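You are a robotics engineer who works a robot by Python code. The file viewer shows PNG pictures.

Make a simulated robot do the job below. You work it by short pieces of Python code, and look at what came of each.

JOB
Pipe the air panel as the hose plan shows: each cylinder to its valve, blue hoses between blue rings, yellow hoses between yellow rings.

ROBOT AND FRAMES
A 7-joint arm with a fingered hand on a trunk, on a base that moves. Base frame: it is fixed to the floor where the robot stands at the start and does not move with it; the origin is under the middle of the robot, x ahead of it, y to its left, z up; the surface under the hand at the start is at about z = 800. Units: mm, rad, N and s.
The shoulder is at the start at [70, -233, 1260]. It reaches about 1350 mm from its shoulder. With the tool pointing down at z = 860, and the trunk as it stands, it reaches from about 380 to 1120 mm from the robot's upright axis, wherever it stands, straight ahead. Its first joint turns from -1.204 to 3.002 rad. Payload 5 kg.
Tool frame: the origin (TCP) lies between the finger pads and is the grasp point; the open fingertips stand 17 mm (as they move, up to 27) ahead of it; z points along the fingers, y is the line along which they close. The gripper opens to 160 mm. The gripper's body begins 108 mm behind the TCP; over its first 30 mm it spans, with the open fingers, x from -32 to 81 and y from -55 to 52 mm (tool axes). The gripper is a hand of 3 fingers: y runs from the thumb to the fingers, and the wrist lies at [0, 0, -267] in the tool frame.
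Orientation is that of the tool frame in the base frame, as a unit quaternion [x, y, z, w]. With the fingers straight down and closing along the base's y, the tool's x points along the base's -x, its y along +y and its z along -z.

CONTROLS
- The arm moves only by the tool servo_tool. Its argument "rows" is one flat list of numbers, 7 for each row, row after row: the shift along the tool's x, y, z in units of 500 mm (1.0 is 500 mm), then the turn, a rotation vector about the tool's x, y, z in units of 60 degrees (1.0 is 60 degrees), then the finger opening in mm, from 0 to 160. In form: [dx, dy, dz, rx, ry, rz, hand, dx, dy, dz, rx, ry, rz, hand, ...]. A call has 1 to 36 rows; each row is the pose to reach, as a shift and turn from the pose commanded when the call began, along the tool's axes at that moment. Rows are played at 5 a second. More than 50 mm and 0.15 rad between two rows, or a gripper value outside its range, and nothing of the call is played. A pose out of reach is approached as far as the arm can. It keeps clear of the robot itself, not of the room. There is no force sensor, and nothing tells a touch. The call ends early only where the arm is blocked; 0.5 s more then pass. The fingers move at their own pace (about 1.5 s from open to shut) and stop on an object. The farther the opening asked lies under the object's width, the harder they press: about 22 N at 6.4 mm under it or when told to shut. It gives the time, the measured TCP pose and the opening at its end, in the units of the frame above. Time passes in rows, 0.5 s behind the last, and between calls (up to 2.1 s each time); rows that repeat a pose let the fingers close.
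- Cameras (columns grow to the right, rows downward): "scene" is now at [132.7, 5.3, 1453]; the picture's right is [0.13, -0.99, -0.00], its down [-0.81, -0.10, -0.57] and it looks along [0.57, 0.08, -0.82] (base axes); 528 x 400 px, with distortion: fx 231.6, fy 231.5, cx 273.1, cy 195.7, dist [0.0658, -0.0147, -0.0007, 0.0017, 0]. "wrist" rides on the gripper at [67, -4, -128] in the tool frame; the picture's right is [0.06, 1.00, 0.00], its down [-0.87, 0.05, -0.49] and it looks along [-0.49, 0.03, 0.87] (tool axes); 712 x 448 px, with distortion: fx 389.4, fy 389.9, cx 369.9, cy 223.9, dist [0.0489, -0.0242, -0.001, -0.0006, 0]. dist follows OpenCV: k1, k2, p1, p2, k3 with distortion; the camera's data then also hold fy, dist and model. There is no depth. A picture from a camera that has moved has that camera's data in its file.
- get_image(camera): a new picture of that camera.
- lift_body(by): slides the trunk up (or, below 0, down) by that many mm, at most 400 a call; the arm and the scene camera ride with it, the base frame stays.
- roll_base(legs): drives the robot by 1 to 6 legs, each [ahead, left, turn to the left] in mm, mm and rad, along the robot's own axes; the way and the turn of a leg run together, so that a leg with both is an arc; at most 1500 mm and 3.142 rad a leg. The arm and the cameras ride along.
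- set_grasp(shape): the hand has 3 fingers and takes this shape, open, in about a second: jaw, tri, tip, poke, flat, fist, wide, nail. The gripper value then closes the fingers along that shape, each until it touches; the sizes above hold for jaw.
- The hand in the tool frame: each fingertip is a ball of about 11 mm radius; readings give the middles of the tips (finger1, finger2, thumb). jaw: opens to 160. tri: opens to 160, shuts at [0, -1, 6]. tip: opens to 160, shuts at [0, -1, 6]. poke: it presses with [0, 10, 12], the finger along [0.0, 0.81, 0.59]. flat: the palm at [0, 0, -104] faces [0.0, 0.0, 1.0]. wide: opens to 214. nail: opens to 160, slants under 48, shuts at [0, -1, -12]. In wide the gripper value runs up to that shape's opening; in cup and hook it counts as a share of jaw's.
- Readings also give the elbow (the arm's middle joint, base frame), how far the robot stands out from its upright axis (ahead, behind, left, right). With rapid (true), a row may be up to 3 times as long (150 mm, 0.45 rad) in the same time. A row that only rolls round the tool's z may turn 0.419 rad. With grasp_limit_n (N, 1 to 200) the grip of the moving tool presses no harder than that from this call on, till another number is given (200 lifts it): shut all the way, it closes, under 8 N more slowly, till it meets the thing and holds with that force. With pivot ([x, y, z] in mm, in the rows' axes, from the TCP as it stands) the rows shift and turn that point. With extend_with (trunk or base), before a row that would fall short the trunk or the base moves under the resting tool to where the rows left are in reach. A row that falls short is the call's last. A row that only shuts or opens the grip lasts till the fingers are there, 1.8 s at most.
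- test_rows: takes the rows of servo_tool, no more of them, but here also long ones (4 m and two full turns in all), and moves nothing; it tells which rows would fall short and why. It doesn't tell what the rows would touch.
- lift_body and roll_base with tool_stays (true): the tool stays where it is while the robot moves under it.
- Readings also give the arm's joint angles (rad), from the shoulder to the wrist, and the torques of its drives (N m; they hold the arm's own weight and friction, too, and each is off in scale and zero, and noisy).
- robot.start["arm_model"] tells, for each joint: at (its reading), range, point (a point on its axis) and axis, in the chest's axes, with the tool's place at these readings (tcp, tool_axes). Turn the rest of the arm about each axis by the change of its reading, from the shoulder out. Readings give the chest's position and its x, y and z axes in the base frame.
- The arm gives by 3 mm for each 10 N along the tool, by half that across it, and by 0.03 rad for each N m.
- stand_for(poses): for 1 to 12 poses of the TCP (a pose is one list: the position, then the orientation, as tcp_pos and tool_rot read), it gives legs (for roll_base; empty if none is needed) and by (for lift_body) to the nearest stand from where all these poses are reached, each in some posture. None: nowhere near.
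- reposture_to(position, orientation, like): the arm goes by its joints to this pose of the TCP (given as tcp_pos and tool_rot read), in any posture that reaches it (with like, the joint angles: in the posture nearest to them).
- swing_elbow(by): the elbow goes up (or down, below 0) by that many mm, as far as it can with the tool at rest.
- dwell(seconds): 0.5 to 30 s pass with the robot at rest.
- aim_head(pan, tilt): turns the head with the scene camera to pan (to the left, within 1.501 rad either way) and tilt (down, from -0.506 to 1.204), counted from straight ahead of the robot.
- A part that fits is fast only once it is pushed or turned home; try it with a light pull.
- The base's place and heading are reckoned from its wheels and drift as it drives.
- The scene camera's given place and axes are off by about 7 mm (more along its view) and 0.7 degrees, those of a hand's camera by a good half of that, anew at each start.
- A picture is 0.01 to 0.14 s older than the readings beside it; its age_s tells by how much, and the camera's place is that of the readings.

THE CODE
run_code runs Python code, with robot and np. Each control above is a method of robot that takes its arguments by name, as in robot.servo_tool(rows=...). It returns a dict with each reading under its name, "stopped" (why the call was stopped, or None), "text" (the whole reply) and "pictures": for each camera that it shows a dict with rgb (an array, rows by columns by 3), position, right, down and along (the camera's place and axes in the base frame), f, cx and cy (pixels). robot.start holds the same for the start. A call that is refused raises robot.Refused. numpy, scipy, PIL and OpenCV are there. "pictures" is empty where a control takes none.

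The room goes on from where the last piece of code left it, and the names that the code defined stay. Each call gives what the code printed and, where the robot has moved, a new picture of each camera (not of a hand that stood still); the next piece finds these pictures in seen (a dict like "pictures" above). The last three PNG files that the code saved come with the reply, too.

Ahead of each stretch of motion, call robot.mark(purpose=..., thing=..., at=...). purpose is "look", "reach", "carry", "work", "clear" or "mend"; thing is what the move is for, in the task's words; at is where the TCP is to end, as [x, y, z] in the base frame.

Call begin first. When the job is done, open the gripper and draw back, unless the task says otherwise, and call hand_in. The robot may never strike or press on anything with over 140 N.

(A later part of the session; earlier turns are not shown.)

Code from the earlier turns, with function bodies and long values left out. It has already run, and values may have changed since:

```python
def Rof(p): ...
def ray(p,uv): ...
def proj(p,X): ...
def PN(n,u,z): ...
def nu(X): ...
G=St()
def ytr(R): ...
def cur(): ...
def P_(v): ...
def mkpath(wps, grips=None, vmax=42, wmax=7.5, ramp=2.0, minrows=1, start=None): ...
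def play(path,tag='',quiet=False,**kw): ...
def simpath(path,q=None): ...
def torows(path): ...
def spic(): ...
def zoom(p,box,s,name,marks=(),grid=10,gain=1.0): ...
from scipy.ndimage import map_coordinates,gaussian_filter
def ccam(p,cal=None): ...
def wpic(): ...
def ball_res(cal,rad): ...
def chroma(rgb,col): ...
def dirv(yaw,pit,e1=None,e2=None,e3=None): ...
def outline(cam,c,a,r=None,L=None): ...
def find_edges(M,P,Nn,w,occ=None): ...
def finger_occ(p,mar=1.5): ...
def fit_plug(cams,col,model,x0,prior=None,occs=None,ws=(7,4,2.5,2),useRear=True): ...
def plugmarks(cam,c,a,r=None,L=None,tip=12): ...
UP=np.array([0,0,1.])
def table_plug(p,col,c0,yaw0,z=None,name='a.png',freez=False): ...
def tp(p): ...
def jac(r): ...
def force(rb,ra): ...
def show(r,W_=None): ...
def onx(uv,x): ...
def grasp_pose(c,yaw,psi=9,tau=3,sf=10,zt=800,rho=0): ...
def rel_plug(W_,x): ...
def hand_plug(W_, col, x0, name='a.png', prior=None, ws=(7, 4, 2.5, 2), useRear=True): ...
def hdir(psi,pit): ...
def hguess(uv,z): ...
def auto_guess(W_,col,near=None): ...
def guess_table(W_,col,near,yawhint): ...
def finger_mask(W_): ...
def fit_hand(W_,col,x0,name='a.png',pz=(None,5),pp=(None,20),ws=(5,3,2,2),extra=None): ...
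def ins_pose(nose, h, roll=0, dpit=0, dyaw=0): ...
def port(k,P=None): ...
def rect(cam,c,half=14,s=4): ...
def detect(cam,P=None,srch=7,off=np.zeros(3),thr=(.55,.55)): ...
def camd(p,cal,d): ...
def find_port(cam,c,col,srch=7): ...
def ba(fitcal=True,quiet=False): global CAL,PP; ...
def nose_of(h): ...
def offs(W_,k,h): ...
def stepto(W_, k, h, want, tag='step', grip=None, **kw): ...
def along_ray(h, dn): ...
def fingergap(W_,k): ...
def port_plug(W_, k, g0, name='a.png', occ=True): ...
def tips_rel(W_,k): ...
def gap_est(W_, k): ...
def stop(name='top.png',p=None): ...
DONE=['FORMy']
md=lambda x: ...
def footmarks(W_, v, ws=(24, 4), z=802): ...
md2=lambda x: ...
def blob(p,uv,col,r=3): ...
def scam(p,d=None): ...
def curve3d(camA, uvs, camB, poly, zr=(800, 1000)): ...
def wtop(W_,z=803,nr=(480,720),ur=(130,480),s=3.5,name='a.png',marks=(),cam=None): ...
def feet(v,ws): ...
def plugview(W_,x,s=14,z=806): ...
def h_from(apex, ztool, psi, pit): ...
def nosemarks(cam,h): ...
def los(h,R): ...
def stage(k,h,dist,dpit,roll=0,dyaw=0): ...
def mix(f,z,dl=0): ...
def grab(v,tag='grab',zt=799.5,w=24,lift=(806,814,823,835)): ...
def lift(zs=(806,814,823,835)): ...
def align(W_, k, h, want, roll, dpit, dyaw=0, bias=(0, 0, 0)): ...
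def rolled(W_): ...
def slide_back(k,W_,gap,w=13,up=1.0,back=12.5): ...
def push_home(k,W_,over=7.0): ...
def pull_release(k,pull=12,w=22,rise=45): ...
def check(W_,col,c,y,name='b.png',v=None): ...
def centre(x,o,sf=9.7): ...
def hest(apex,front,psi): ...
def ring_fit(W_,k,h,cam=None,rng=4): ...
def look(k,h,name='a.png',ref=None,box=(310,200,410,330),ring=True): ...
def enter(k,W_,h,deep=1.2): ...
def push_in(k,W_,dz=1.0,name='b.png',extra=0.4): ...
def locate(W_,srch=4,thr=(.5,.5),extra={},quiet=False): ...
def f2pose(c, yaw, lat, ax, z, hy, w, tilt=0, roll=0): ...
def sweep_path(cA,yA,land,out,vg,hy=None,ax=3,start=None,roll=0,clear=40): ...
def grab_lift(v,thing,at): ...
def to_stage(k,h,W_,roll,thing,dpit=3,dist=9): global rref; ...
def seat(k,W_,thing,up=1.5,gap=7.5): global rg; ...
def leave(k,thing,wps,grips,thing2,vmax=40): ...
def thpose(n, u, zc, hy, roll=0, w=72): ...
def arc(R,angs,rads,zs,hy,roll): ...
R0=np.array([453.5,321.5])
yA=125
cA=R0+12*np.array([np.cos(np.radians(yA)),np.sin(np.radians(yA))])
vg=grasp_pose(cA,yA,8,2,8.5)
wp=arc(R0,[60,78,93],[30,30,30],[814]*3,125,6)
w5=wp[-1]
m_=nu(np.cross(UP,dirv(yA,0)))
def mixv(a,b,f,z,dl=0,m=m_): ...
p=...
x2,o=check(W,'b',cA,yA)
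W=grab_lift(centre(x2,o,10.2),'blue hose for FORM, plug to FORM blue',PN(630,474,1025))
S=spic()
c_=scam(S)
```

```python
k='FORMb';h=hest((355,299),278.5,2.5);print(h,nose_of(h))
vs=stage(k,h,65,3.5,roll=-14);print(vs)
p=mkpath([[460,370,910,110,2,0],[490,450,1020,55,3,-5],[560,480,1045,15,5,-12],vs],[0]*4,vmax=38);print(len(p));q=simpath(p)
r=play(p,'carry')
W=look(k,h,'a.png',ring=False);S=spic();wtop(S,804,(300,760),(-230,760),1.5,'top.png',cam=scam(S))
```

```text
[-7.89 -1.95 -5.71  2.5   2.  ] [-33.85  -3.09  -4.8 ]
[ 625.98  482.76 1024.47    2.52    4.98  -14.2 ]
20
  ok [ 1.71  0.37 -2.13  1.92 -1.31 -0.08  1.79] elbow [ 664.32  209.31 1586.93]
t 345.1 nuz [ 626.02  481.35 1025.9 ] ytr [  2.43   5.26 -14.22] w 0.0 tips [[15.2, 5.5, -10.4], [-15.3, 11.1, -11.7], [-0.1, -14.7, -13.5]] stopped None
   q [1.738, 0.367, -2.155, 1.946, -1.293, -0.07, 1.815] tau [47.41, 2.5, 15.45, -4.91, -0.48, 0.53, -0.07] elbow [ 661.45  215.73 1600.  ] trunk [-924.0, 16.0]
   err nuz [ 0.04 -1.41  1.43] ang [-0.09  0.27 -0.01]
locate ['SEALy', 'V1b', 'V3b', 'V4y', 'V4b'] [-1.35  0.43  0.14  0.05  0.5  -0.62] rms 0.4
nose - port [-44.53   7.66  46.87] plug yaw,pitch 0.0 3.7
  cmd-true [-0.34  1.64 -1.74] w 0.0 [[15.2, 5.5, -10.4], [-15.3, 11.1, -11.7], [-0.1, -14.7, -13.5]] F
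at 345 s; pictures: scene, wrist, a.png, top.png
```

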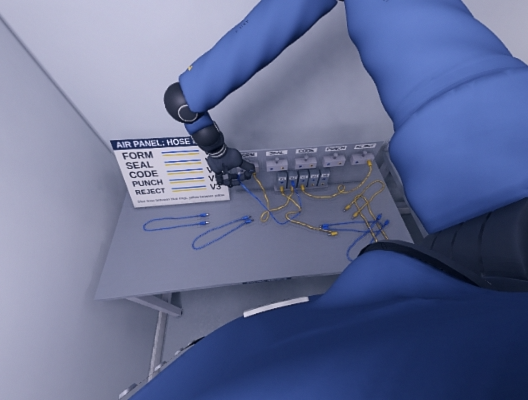

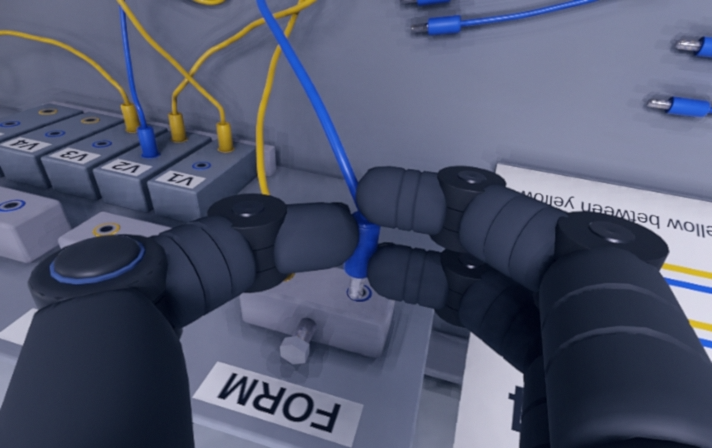

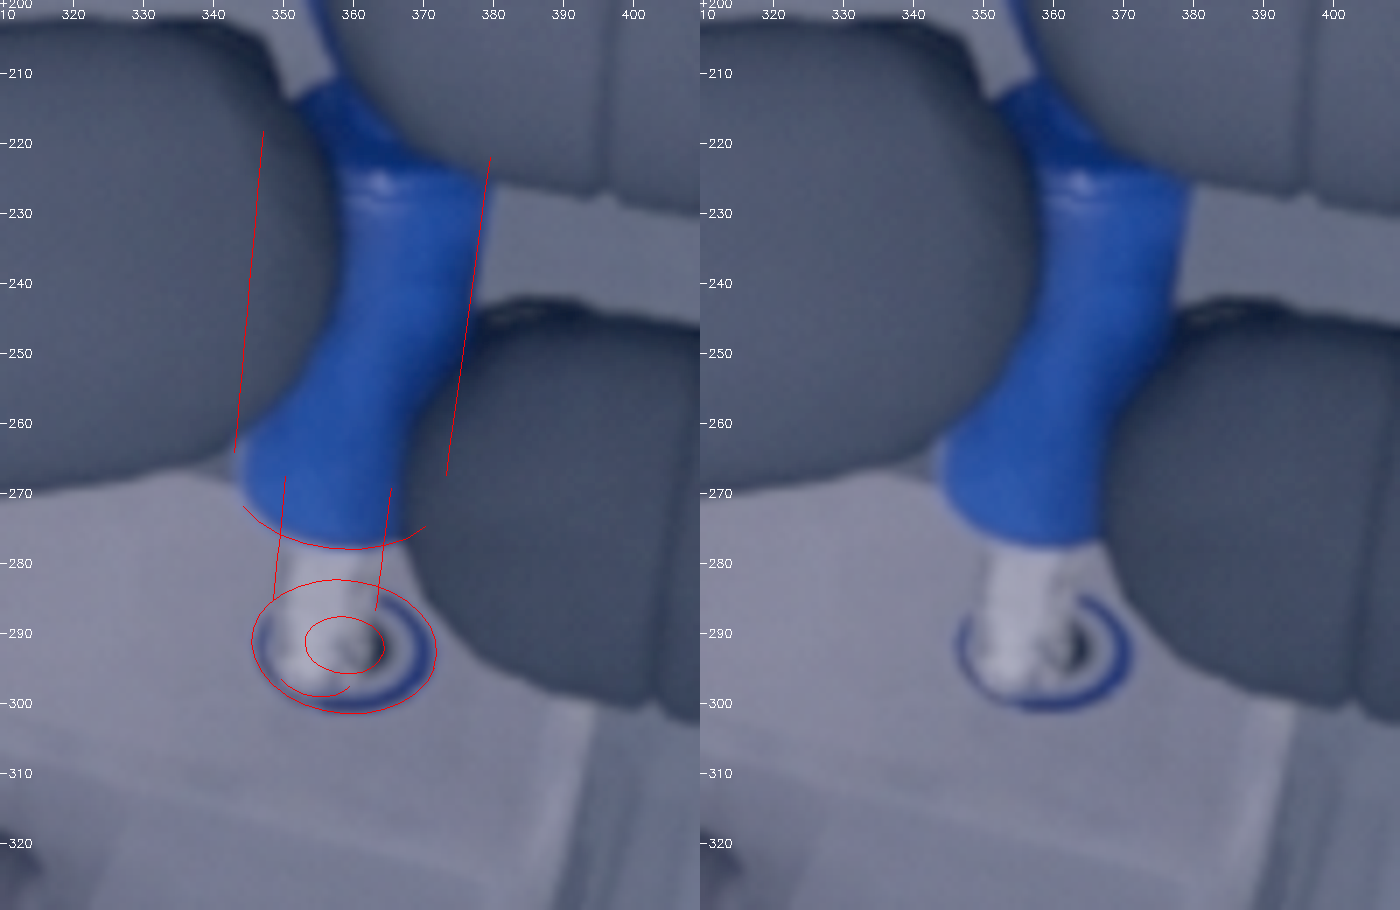

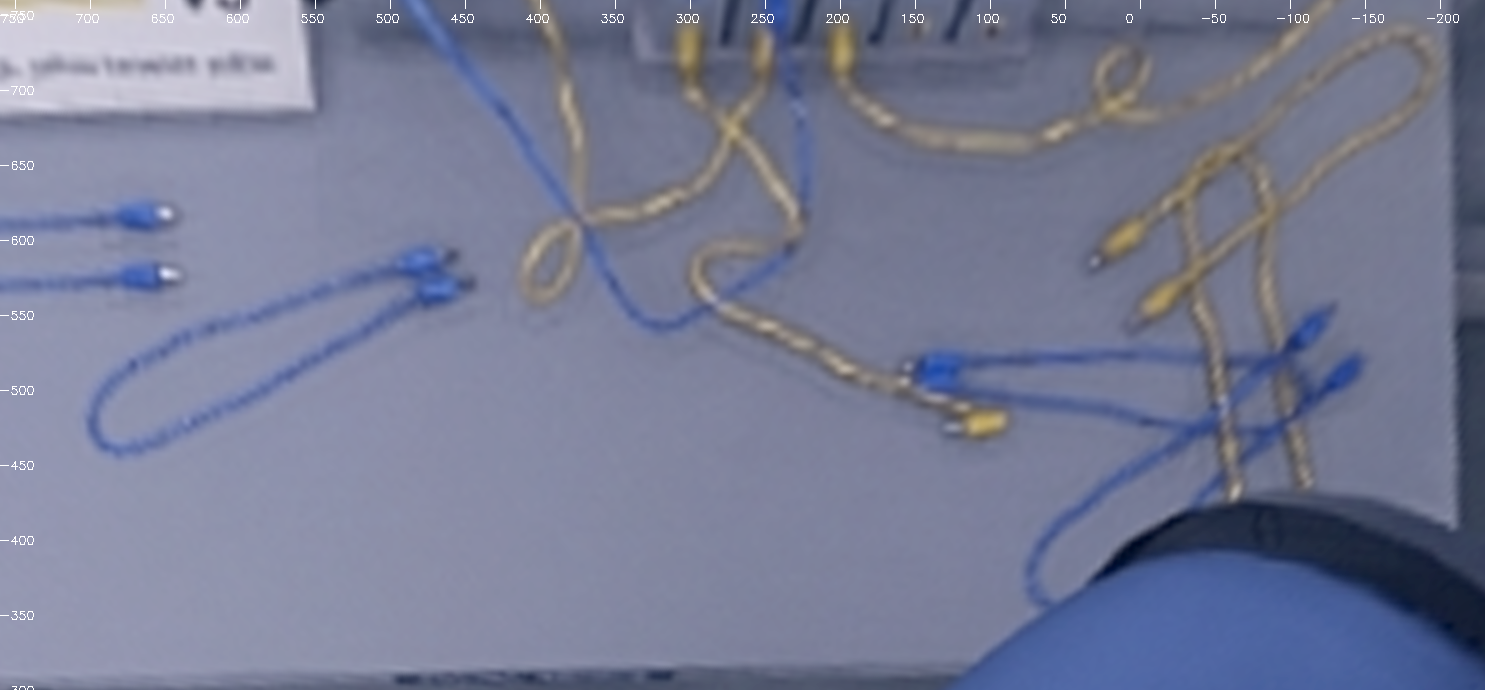

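```python
h=hest((355.2,298.3),277.8,2.3)
W=to_stage(k,h,W,-14,'blue hose for FORM, plug into FORM blue',dpit=3.2)
```

```text
locate ['SEALy', 'V1b', 'V3b', 'V4y'] [-0.22 -1.09  0.94 -1.09 -0.11 -0.12] rms 0.44
  ring shift [0.4 0.2] score 53.2 n 54
nose - port [-5.92  1.81  4.99] plug yaw,pitch 0.2 3.3
  cmd-true [-0.29  0.73  0.38] w 0.0 [[15.2, 5.5, -10.4], [-15.3, 11.1, -11.7], [-0.1, -14.7, -13.5]] F
at 347 s; pictures: scene, wrist, a.png
```

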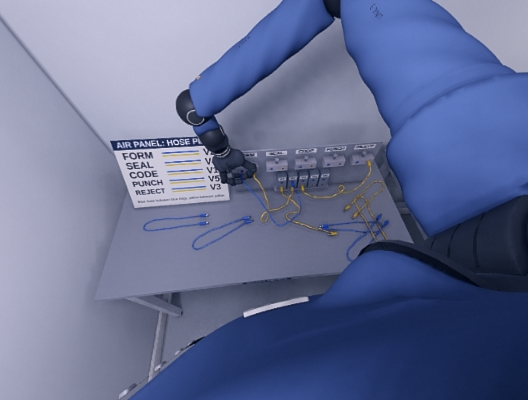

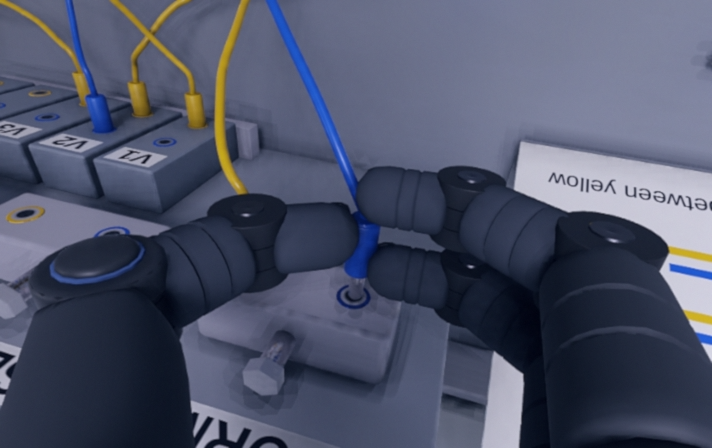

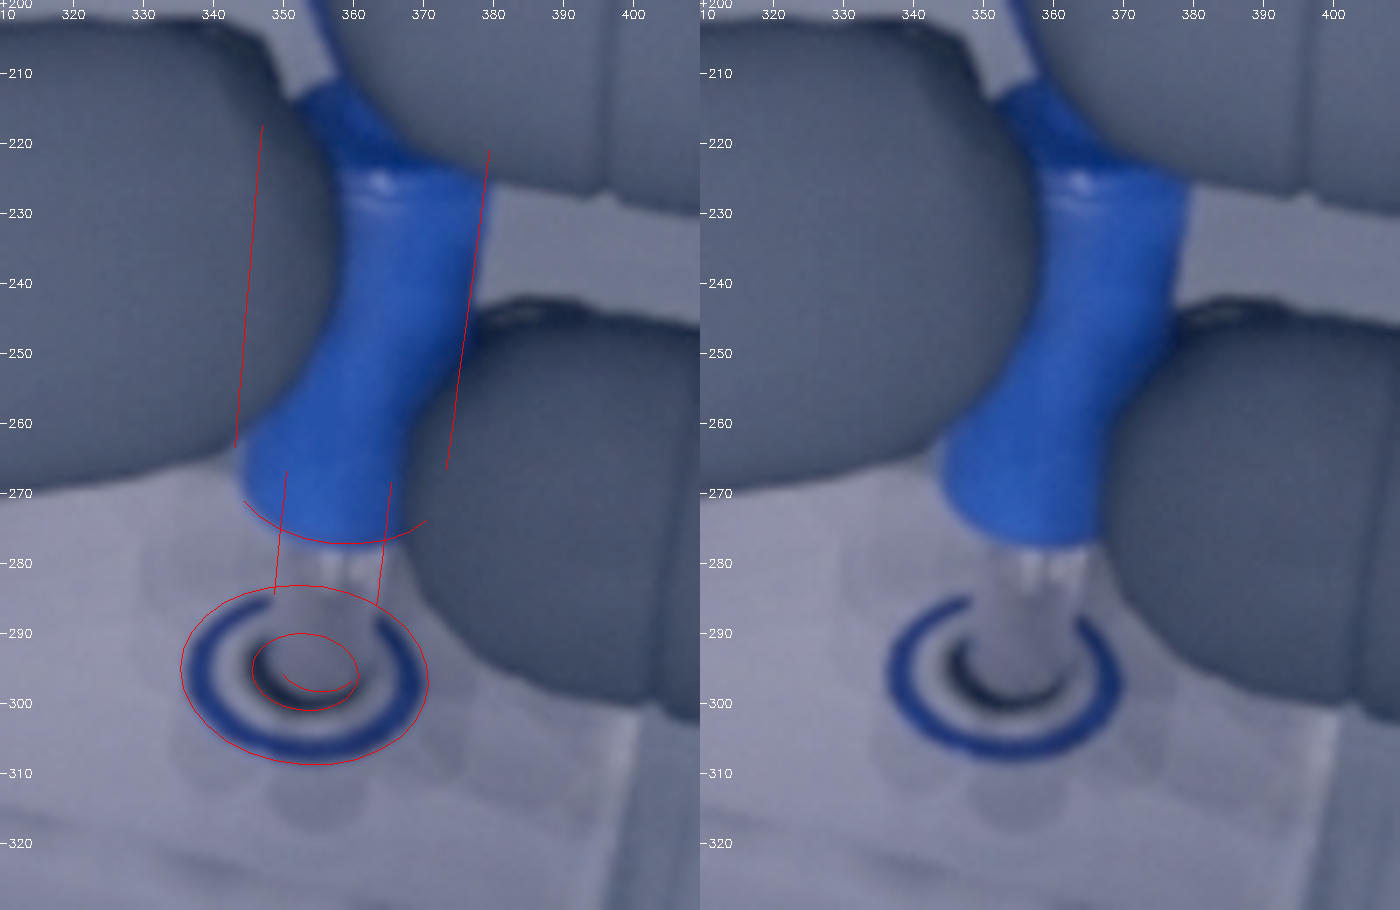

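```python
h=hest((355.0,298.6),277.8,2.3);W=enter(k,W,h,deep=0.8)
```

```text
locate ['SEALb', 'V1b', 'V3b'] [-0.45  0.15  1.16 -0.27  0.57 -0.85] rms 0.42
  ring shift [-0.2  0.2] score 53.4 n 46
nose - port [ 1.79 -0.23 -0.02] plug yaw,pitch 0.3 3.8
  cmd-true [-0.52  0.87 -0.16] w 0.0 [[15.2, 5.5, -10.4], [-15.3, 11.1, -11.7], [-0.1, -14.7, -13.5]] F [-1.56 -0.65  3.27]
  tips to face [37.4, 7.4, 20.6]
at 347 s; pictures: scene, wrist, a.png
```

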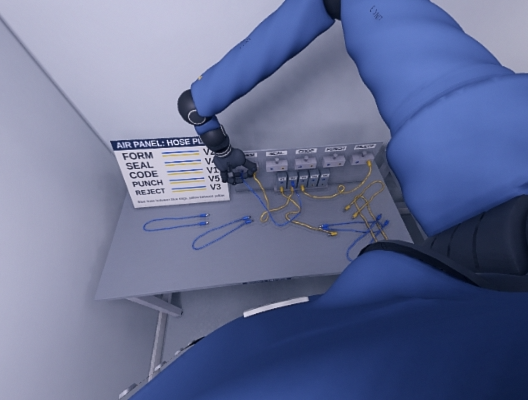

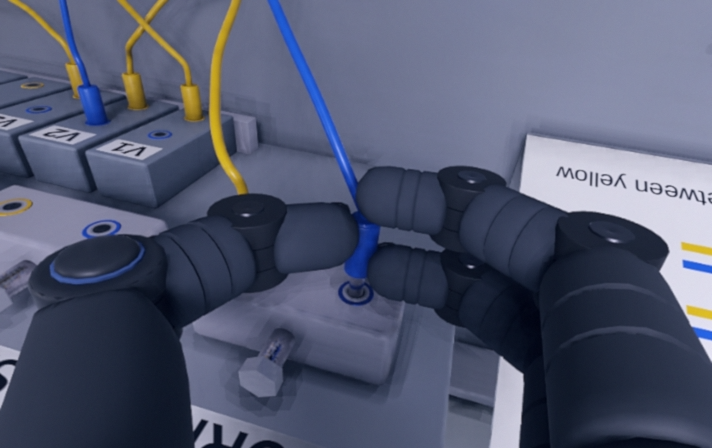

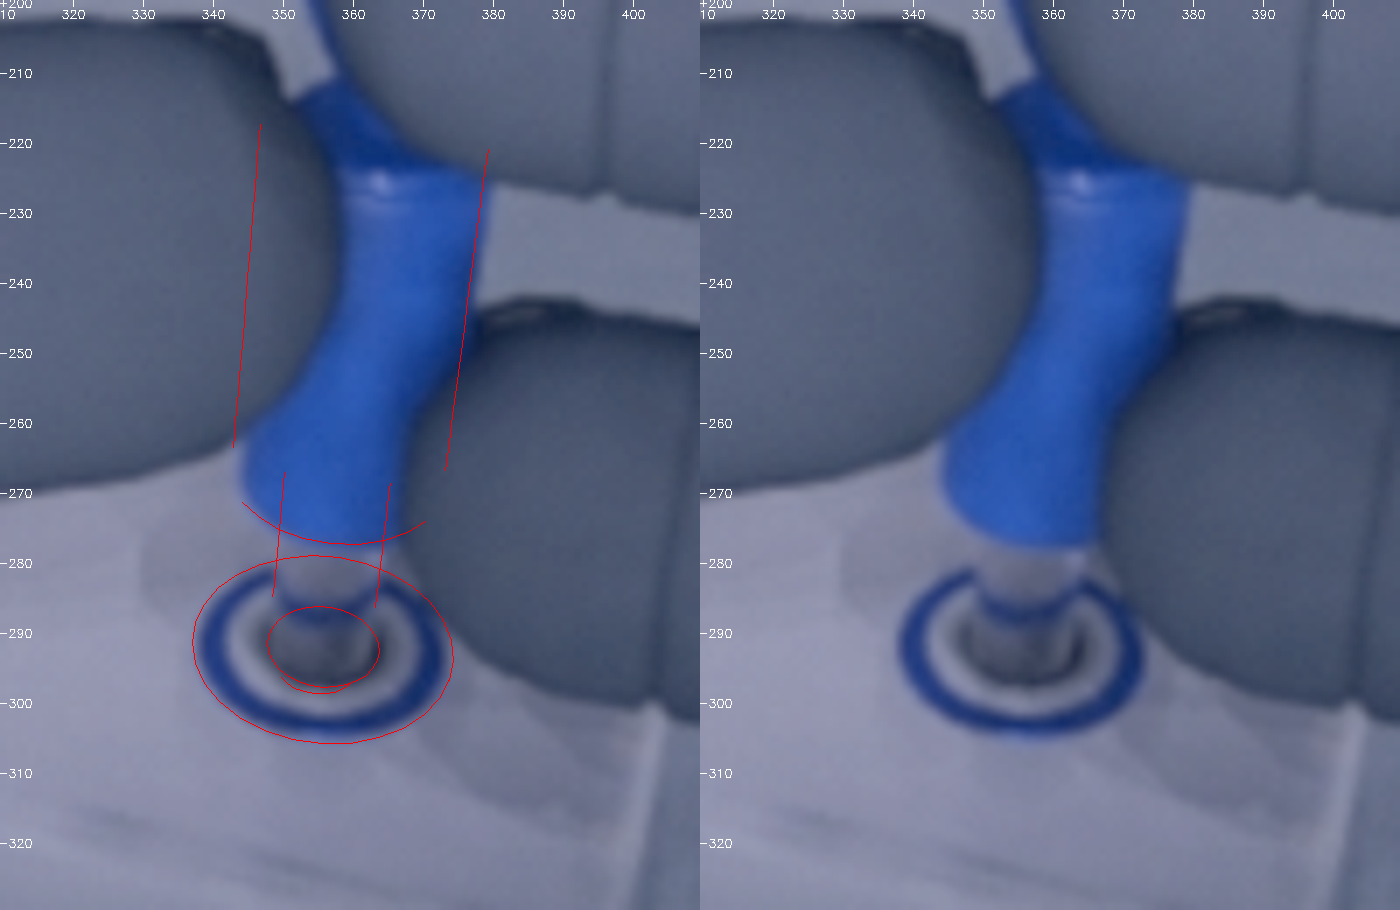

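```python
def finish(k,W_,thing,dz=0.6,extra=0.0,up=1.8):
    W_,g=push_in(k,W_,dz=dz,name='c.png',extra=extra);o=tips_rel(W_,k)
    q=proj(W_['cam'],PN(*port(k)));M=chroma(W_['rgb'],k[-1]);col=M[255:300,int(q[0])-3:int(q[0])+2].mean(1);front=255+np.gradient(gaussian_filter(col,1))[:int(q[1])+4-255].argmin()
    print('hole px',q.round(1),'sleeve front',front)
    if o[1,0]>-12 and front>q[1]-9: return seat(k,W_,thing,up=up)
    print('NOT seating');return W_
W=finish(k,W,'blue hose for FORM, push plug home in FORM blue')
```

```text
tips rel port [[-47.5, 6.2, -0.9], [-17.5, 13.9, 1.4], [-31.7, -11.6, 8.3]]
push in 8.8
locate ['SEALb', 'V1b'] [-1.76  0.01 -0.2   0.68 -0.27 -0.18] rms 0.58
  ring shift [ 0.  -0.2] score 60.5 n 11
nose - port [ 9.49 -0.49  0.78] plug yaw,pitch 0.3 3.8
  cmd-true [ 0.61  1.23 -0.39] w 0.0 [[15.2, 5.5, -10.4], [-15.3, 11.1, -11.7], [-0.2, -14.1, -13.0]] F [-9.05 -0.13  6.34]
gap 6.4
  tips rel port [[-39.8, 6.0, -0.1], [-9.8, 13.7, 2.2], [-23.9, -11.4, 8.5]]
  tips rel port [[-39.8, 6.0, -0.1], [-9.8, 13.7, 2.2], [-23.9, -11.4, 8.5]]
hole px [358.5 276.8] sleeve front 275
  tips rel port [[-39.8, 6.0, -0.1], [-9.8, 13.7, 2.2], [-23.9, -11.4, 8.5]]
slide -20.8 -0.8 -3.6
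locate ['V1b', 'V3b', 'V4y'] [ 0.57  0.2   0.57 -0.4  -0.06 -0.23] rms 0.27
nose - port [-8.69 -1.4  -3.55] plug yaw,pitch 0.3 3.8
  cmd-true [-2.04  0.49  0.68] w 13.3 [[14.8, 16.8, -11.3], [-15.7, 16.5, -12.3], [-0.5, -18.7, -12.2]] F [-2.47 -0.84  4.56]
FORMb gap [ 3.51 -0.77 -2.68 -0.84 -3.53] rms 2.45 n 33
  tips rel port [[-58.1, 16.2, -6.4], [-27.9, 18.2, -2.8], [-41.5, -16.9, 4.5]]
  tips rel port [[-58.1, 16.2, -6.4], [-27.9, 18.2, -2.8], [-41.5, -16.9, 4.5]]
push 15.1
locate ['SEALb', 'V1b', 'V3b', 'V4y'] [-0.53  0.06  0.43 -0.22  0.28 -0.12] rms 0.23
nose - port [ 1.17 -0.85 -2.76] plug yaw,pitch 0.4 3.8
  cmd-true [3.23 0.14 0.35] w 0.0 [[15.2, 3.9, -10.6], [-14.6, 13.2, -12.0], [0.1, -8.1, -13.1]] F [-10.45   0.21  -3.3 ]
-1.4
  tips rel port [[-48.1, 4.0, -3.1], [-19.0, 15.3, -1.6], [-32.7, -6.0, 3.5]]
at 352 s; pictures: scene, wrist, c.png, b.png, a.png
```

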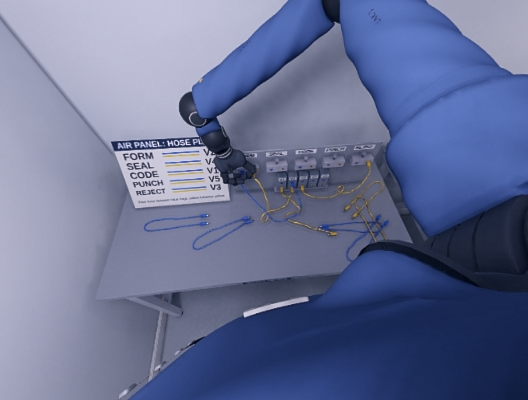

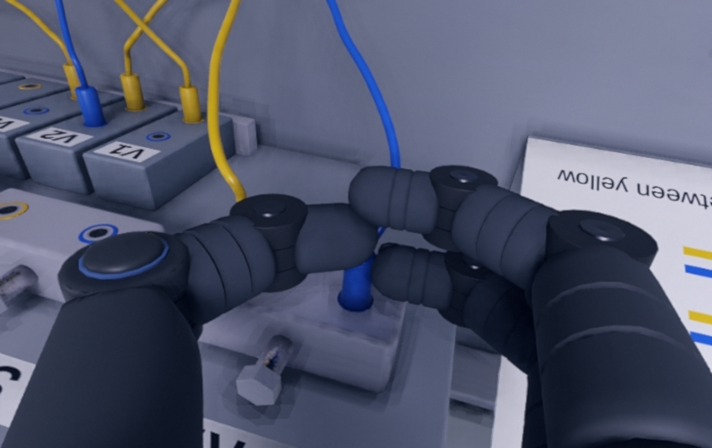

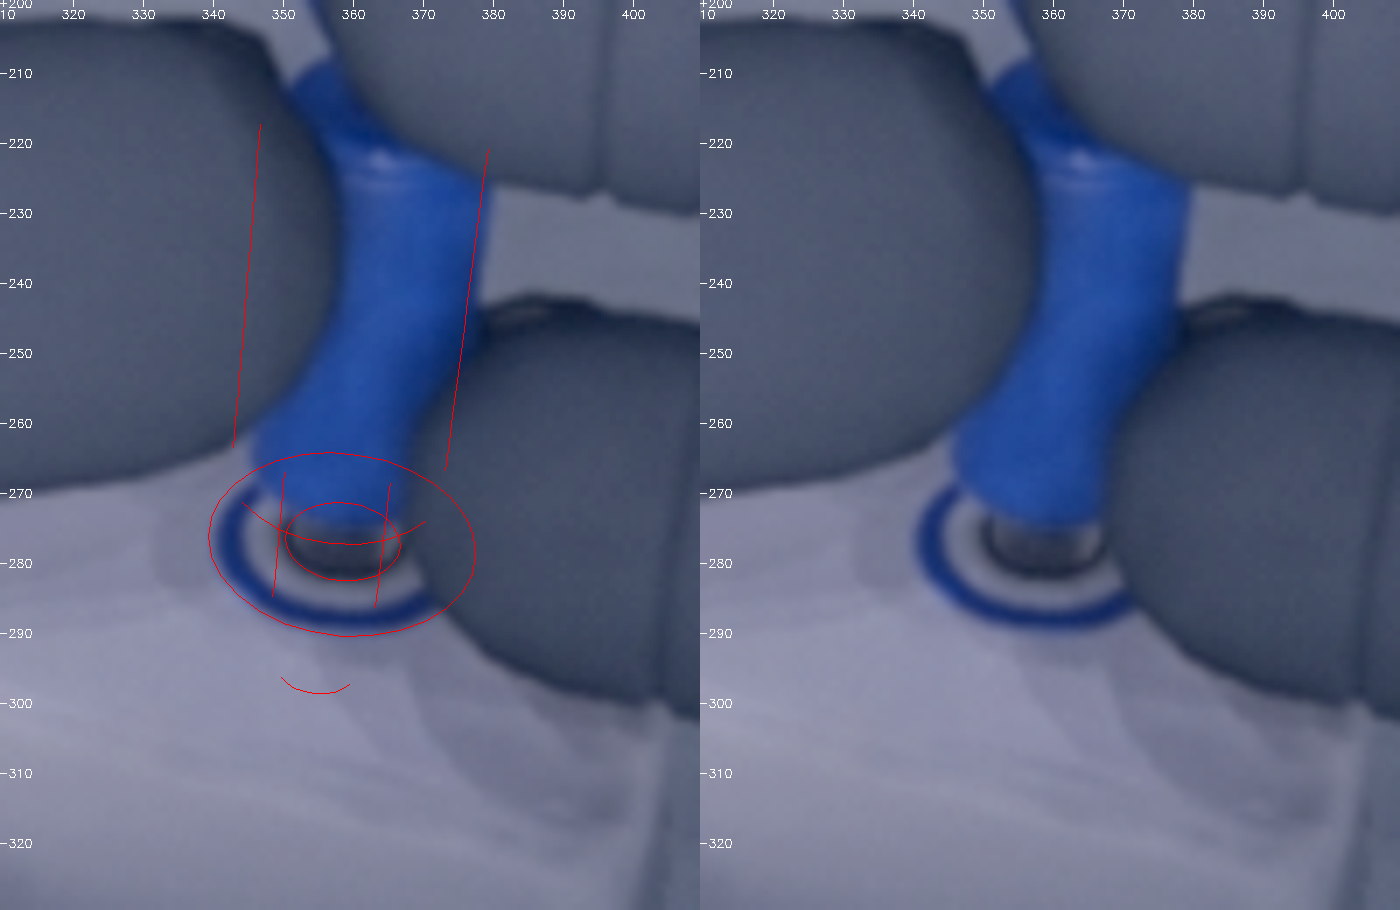

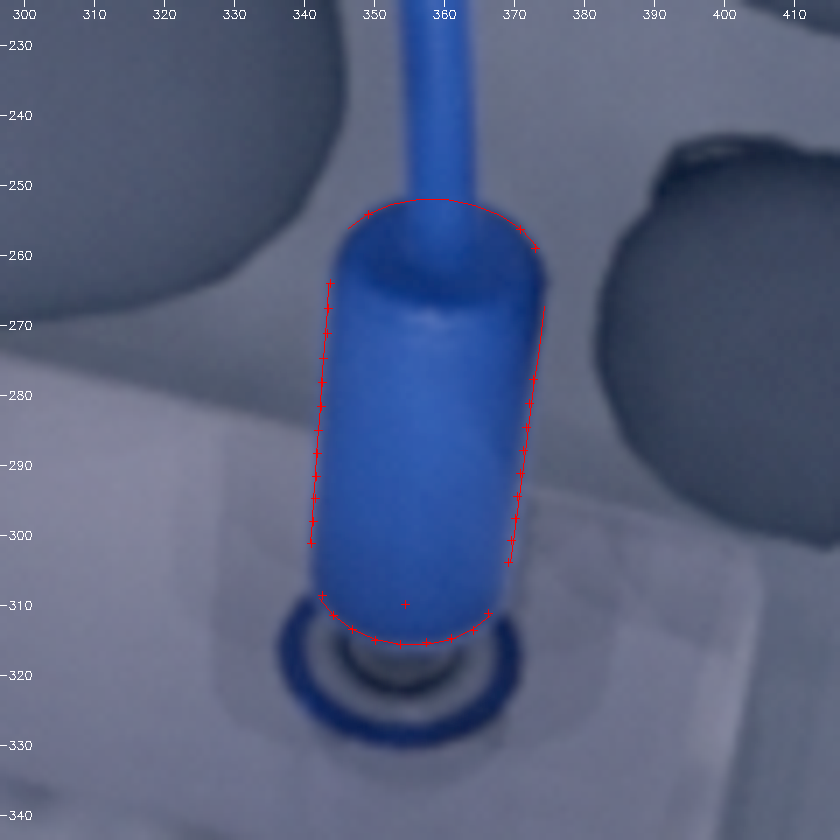

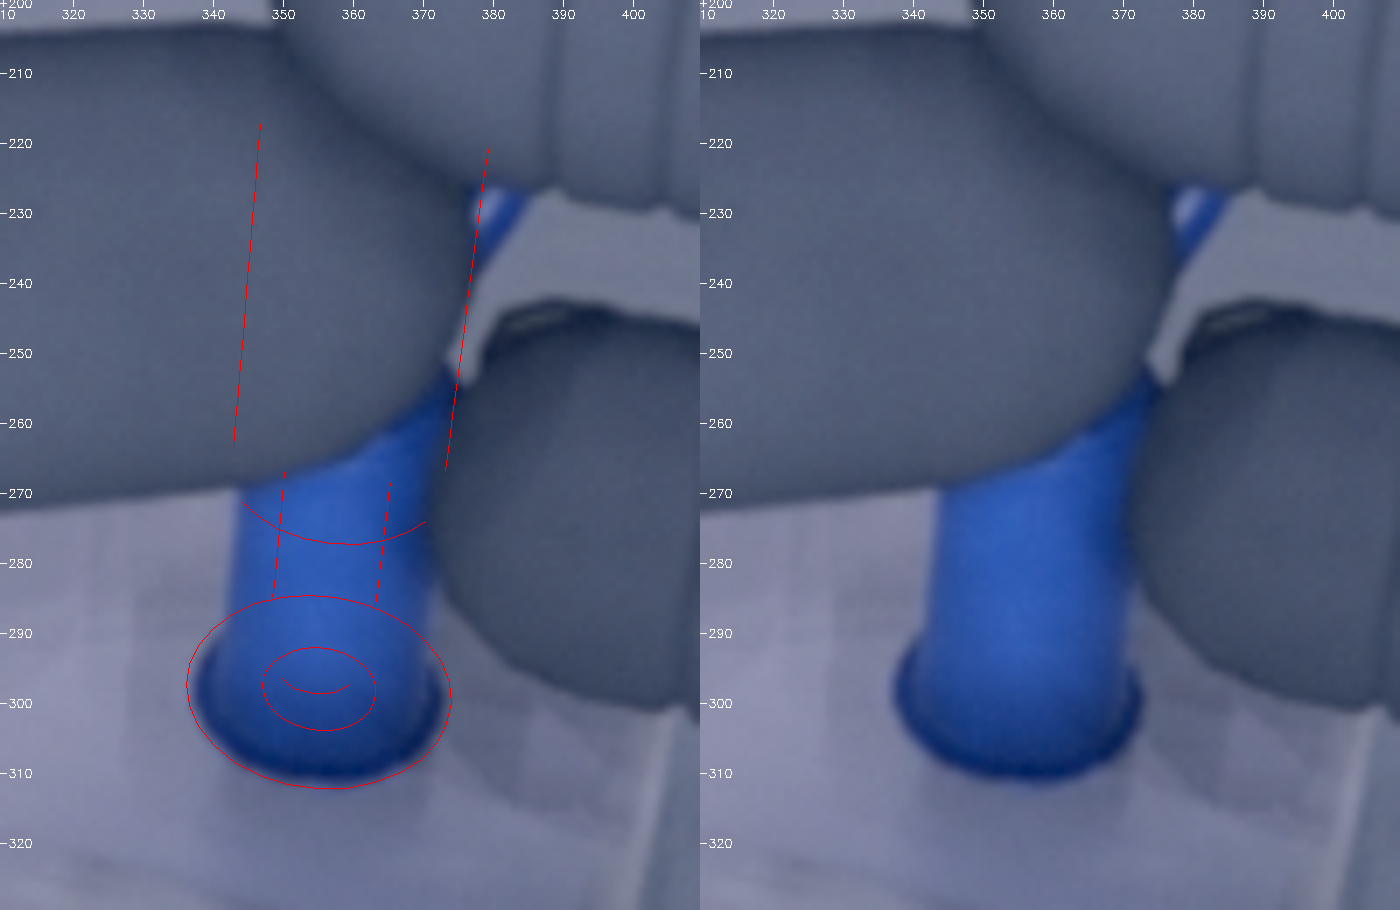

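```python
DONE.append('FORMb')
S=spic();wtop(S,804,(420,700),(380,760),3.6,'a.png',cam=scam(S))
q0=np.array(G.r['joint angles'])
for c,y in (((525,455),-60),((525,455),-70),((525,455),-78),((560,665),-65),((560,665),-72),((560,665),-80)):
    p=mkpath([[560,470,1000,-20,3,-5],[c[0],c[1],900,y,0,0],[c[0],c[1],801,y,2,0]]);print(c,y);simpath(p);print('    ',robot.test_rows(rows=torows(p))['text'][:90].replace('\n',' '))
```

```text
(525, 455) -60
  fail at [525.85 455.73 921.02 -58.44   0.12  -0.14   0.  ] [ 0.6   0.56 -1.97  1.95 -1.19 -1.07  2.97] 5.7 0.03
     every row is in reach fingertips at the last pose, as now bent (base frame): [[646.0, 272.
(525, 455) -70
  fail at [532.95 460.84 966.13 -53.12   0.96  -1.26   0.  ] [ 0.7   0.56 -2.    1.97 -1.21 -0.96  2.91] 9.4 0.06
     every row is in reach fingertips at the last pose, as now bent (base frame): [[648.0, 272.
(525, 455) -78
  fail at [535.02 462.12 974.66 -53.46   1.18  -1.57   0.  ] [ 0.72  0.55 -2.    1.97 -1.22 -0.94  2.92] 10.1 0.06
     every row is in reach fingertips at the last pose, as now bent (base frame): [[651.0, 271.
(560, 665) -65
  fail at [560.   622.92 944.11 -58.01   0.45  -0.56   0.  ] [ 0.66  0.26 -1.93  1.66 -1.26 -0.98  2.98] 8.6 0.05
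     every row is in reach fingertips at the last pose, as now bent (base frame): [[749.0, 459.
(560, 665) -72
  fail at [560.   592.24 960.37 -57.61   0.78  -1.     0.  ] [ 0.72  0.32 -1.99  1.73 -1.23 -0.92  2.98] 10.4 0.06
     every row is in reach fingertips at the last pose, as now bent (base frame): [[751.0, 459.
(560, 665) -80
  fail at [560.   569.72 970.59 -57.75   1.02  -1.33   0.  ] [ 0.7   0.36 -1.94  1.77 -1.27 -0.93  2.98] 10.9 0.06
     would fall short: row 13 (row 13: joint 5, 7 at its end (1 is at the shoulder); short by 1
at 352 s; pictures: scene, wrist, a.png
```

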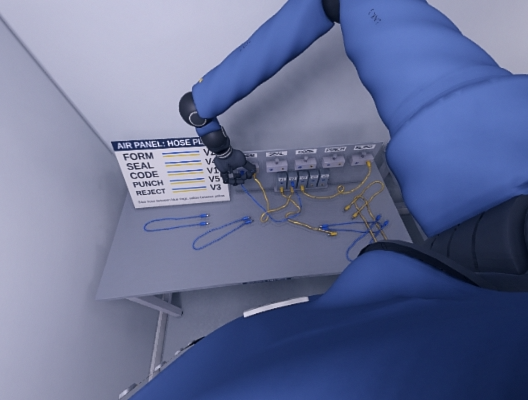

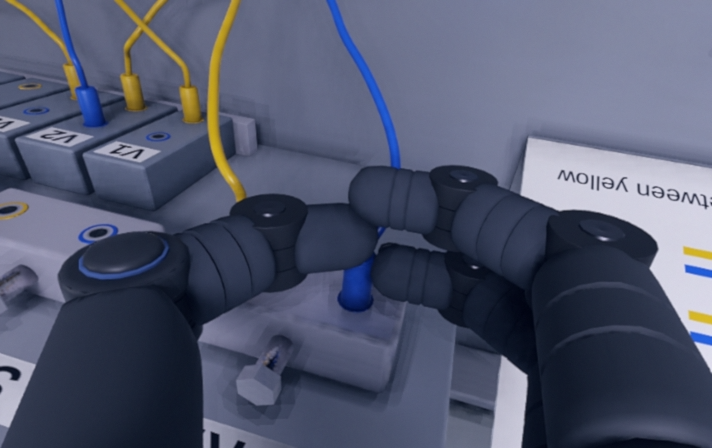

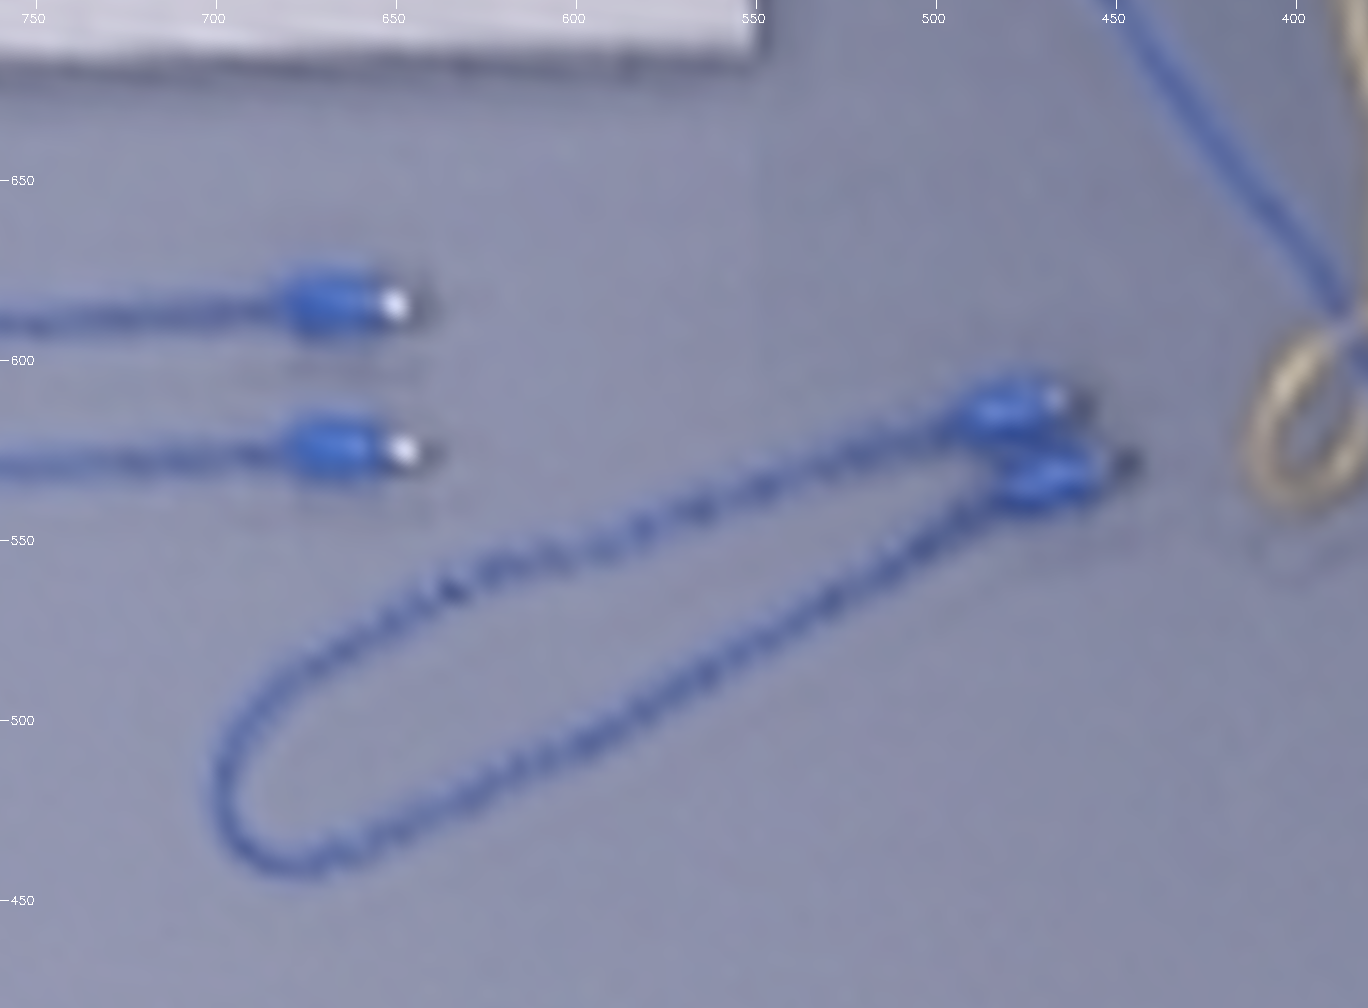

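```python
cA=np.array([566,468.]);yA=-75
vl=f2pose(cA,yA,4,-22,882,-66,72);print(vl)
r0=leave('FORMb','blue hose for FORM',[[590,485,1050,-12,4,-9],[515,490,975,-50,1,-2],vl],[34,62,72],'blue hose for CODE',vmax=34)
W=wpic();xA=table_plug(W,'b',cA,yA,name=None);wtop(W,806,(470,650),(410,590),5,'b.png')
```

```text
[515.59 485.08 882.   -66.     0.     0.  ]
13
  fail at [515.   490.   974.93 -50.02   1.    -2.    62.01] [ 0.73  0.48 -2.03  1.97 -1.24 -0.94  2.95] 8.2 0.05
FORMb gap [-1.53 -0.2   3.24 -0.01 -0.09] rms 0.69 n 36
t 357.7 nuz [516.39 484.79 880.  ] ytr [-65.86  -0.     0.  ] w 71.1 tips [[15.4, 46.4, 5.6], [-15.0, 46.2, 6.3], [0.0, -48.2, 4.3]] stopped None
   q [1.422, 0.506, -2.094, 2.005, -1.072, -0.363, 2.925] tau [43.33, 3.79, 14.54, -0.07, 0.68, 0.49, -0.39] elbow [ 652.96  133.99 1442.8 ] trunk [-924.0, 16.0]
   err nuz [ 0.8  -0.29 -2.  ] ang [0.14 0.   0.  ]
plug [565.64 469.18 -75.91 805.84  -0.17] rms 0.51 n 37
at 358 s; pictures: scene, wrist, a.png, b.png
```

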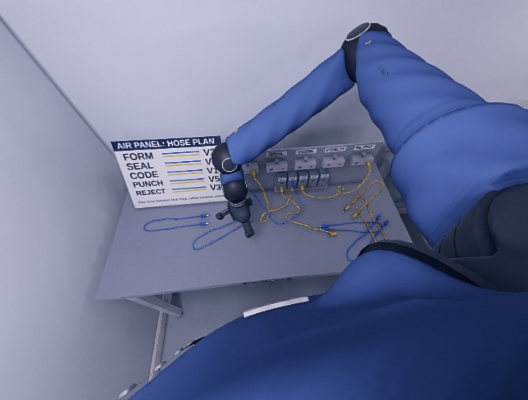

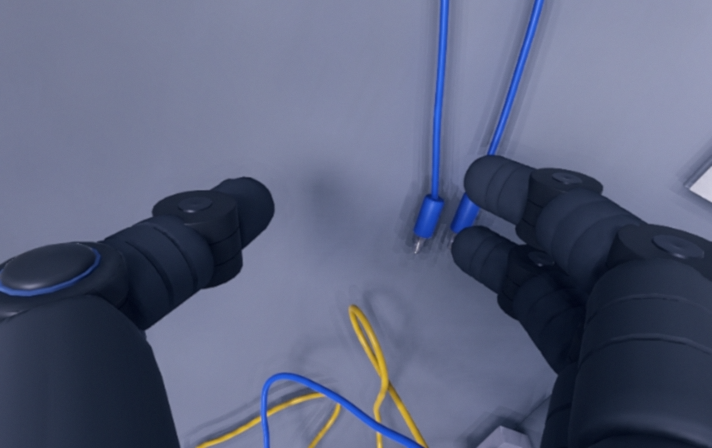

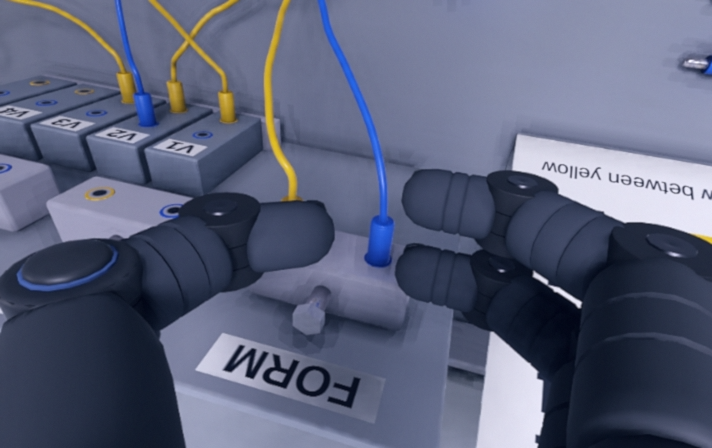

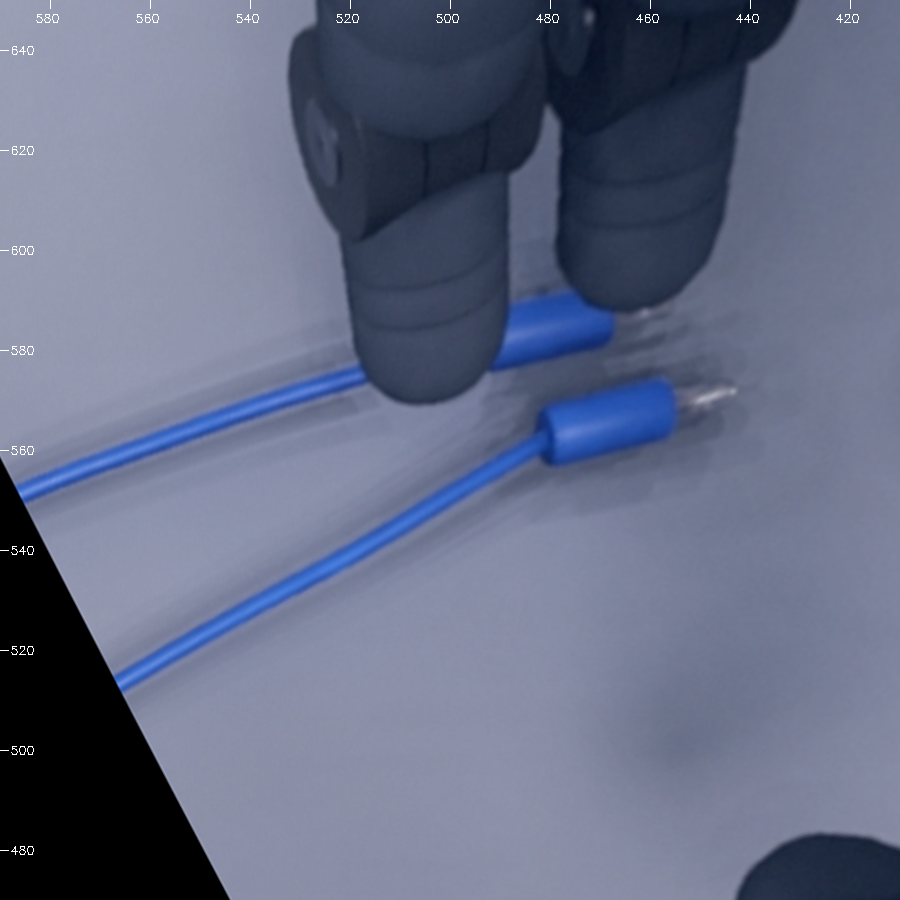

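```python
cA=xA[:2];yA=xA[2];hy=-65
w=[f2pose(cA,yA,la,ax,z,hy,72) for la,ax,z in ((7,-29,836),(7,-29,820),(-1,-25,819.5),(-9,-10,819.5),(-36,-2,819.5))]
robot.mark(purpose='reach',thing='blue hose for CODE, part its two plugs',at=list(P_(w[-1])))
p=np.vstack([mkpath(w[:2],[72,72],vmax=20,ramp=1.5),mkpath(w[2:],[72]*3,vmax=11,ramp=1.5,start=w[1])])
r=play(p,'part');W=wpic();wtop(W,806,(430,610),(390,570),5,'b.png')
```

```text
t 360.7 nuz [481.38 454.28 818.8 ] ytr [-64.72   0.09   0.08] w 71.2 tips [[15.4, 46.4, 5.6], [-15.0, 46.2, 6.3], [0.0, -48.2, 4.3]] stopped None
   q [1.297, 0.541, -2.093, 1.997, -1.042, -0.485, 2.852] tau [38.58, 5.47, 13.96, 1.01, 0.32, 0.21, -0.46] elbow [ 635.3   113.23 1381.5 ] trunk [-924.0, 16.0]
   err nuz [-0.37 -2.02 -0.7 ] ang [0.28 0.09 0.08]
at 361 s; pictures: scene, wrist, b.png
```

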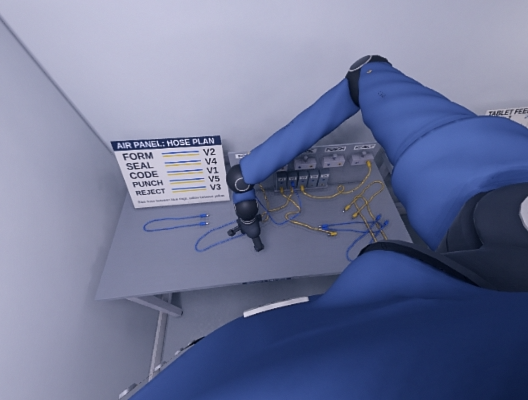

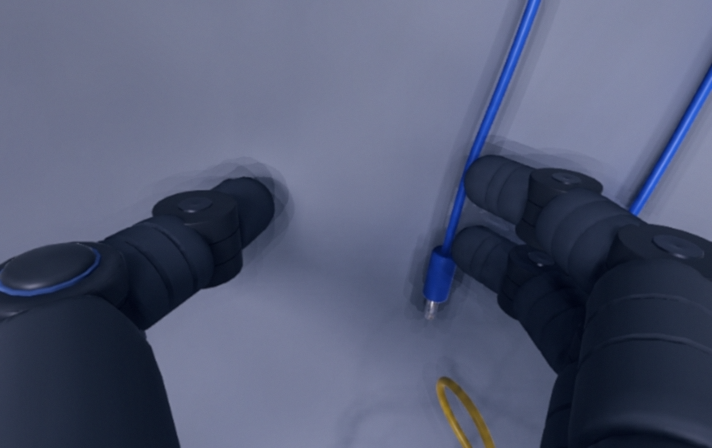

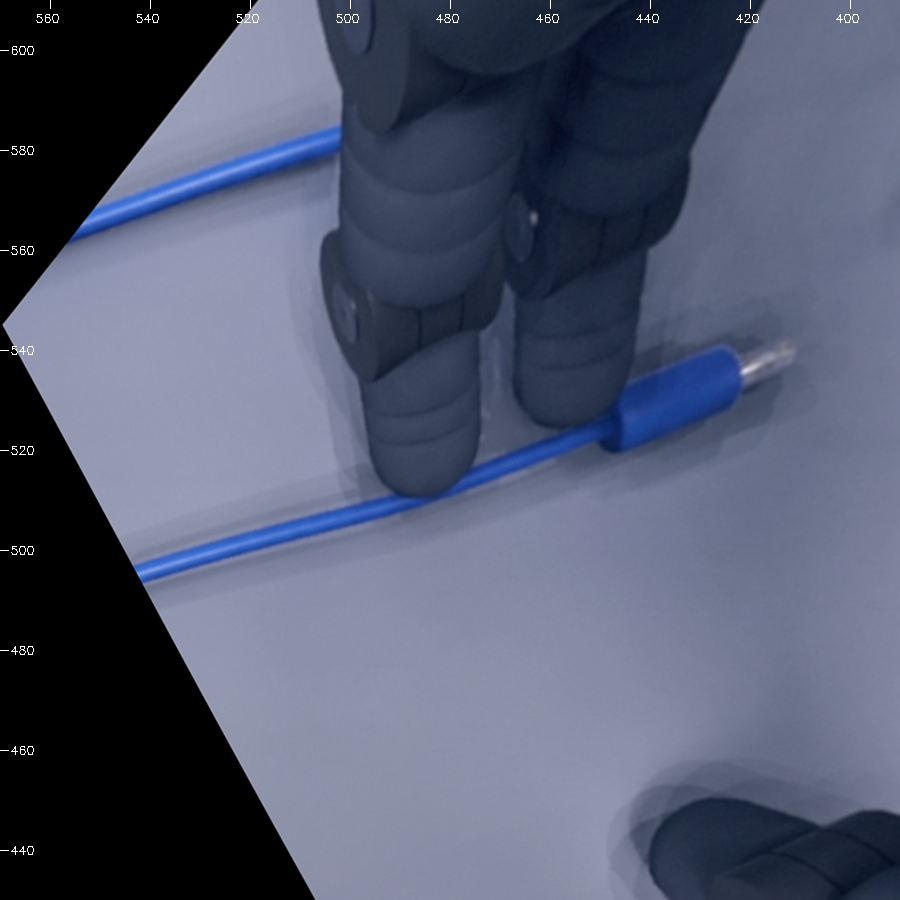

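```python
xA=table_plug(W,'b',(529.5,435),-66,name=None);cA=xA[:2];yA=xA[2];vg=grasp_pose(cA,yA,6,2,8.5);print(vg)
m_=nu(np.cross(UP,dirv(yA,0)));w5=cur()
def close_in(w5,vg,m,dls=(0,0,0,0),fs=(.3,.6,.9,1),zs=(821,819,813,808)):
    return np.array([np.r_[mixv(w5,vg,f,z,dl,m),w_] for f,z,dl,w_ in zip(fs,zs,dls,(60,48,36,24))]+[np.r_[mixv(w5,vg,1,805,0,m),24]])
p=close_in(w5,vg,m_,dls=(6,5,2,0),fs=(.25,.6,.9,1))
robot.mark(purpose='reach',thing='blue hose for CODE',at=list(P_(vg)))
r=play(p,'sink');W=wpic();x2,o=check(W,'b',cA,yA)
```

```text
plug [529.92 436.93 -67.69 805.39  -0.35] rms 0.66 n 33
[525.78 445.6  800.88 -61.69   1.99  -0.21]
t 362.2 nuz [527.03 443.91 804.5 ] ytr [-61.64   2.07  -0.49] w 27.1 tips [[15.2, 22.7, -12.3], [-14.8, 22.3, -11.9], [0.5, -24.3, -13.7]] stopped None
   q [1.307, 0.543, -2.101, 1.906, -1.037, -0.435, 2.724] tau [39.67, 6.05, 14.72, -0.09, 0.29, 0.19, -0.37] elbow [ 638.66  112.39 1391.  ] trunk [-924.0, 16.0]
   err nuz [ 1.25 -1.69 -0.5 ] ang [ 0.05  0.09 -0.28]
plug [530.4  438.52 -70.87 804.53  -0.91] rms 0.98 n 37
s,lat,z of f1,f2,thumb [[38.0, 18.8, 16.8], [8.3, 23.3, 17.4], [15.9, -25.2, 19.0]] hand [527.1 444.6 805.2 -61.6   2.   -0.4]
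at 362 s; pictures: scene, wrist, b.png
```

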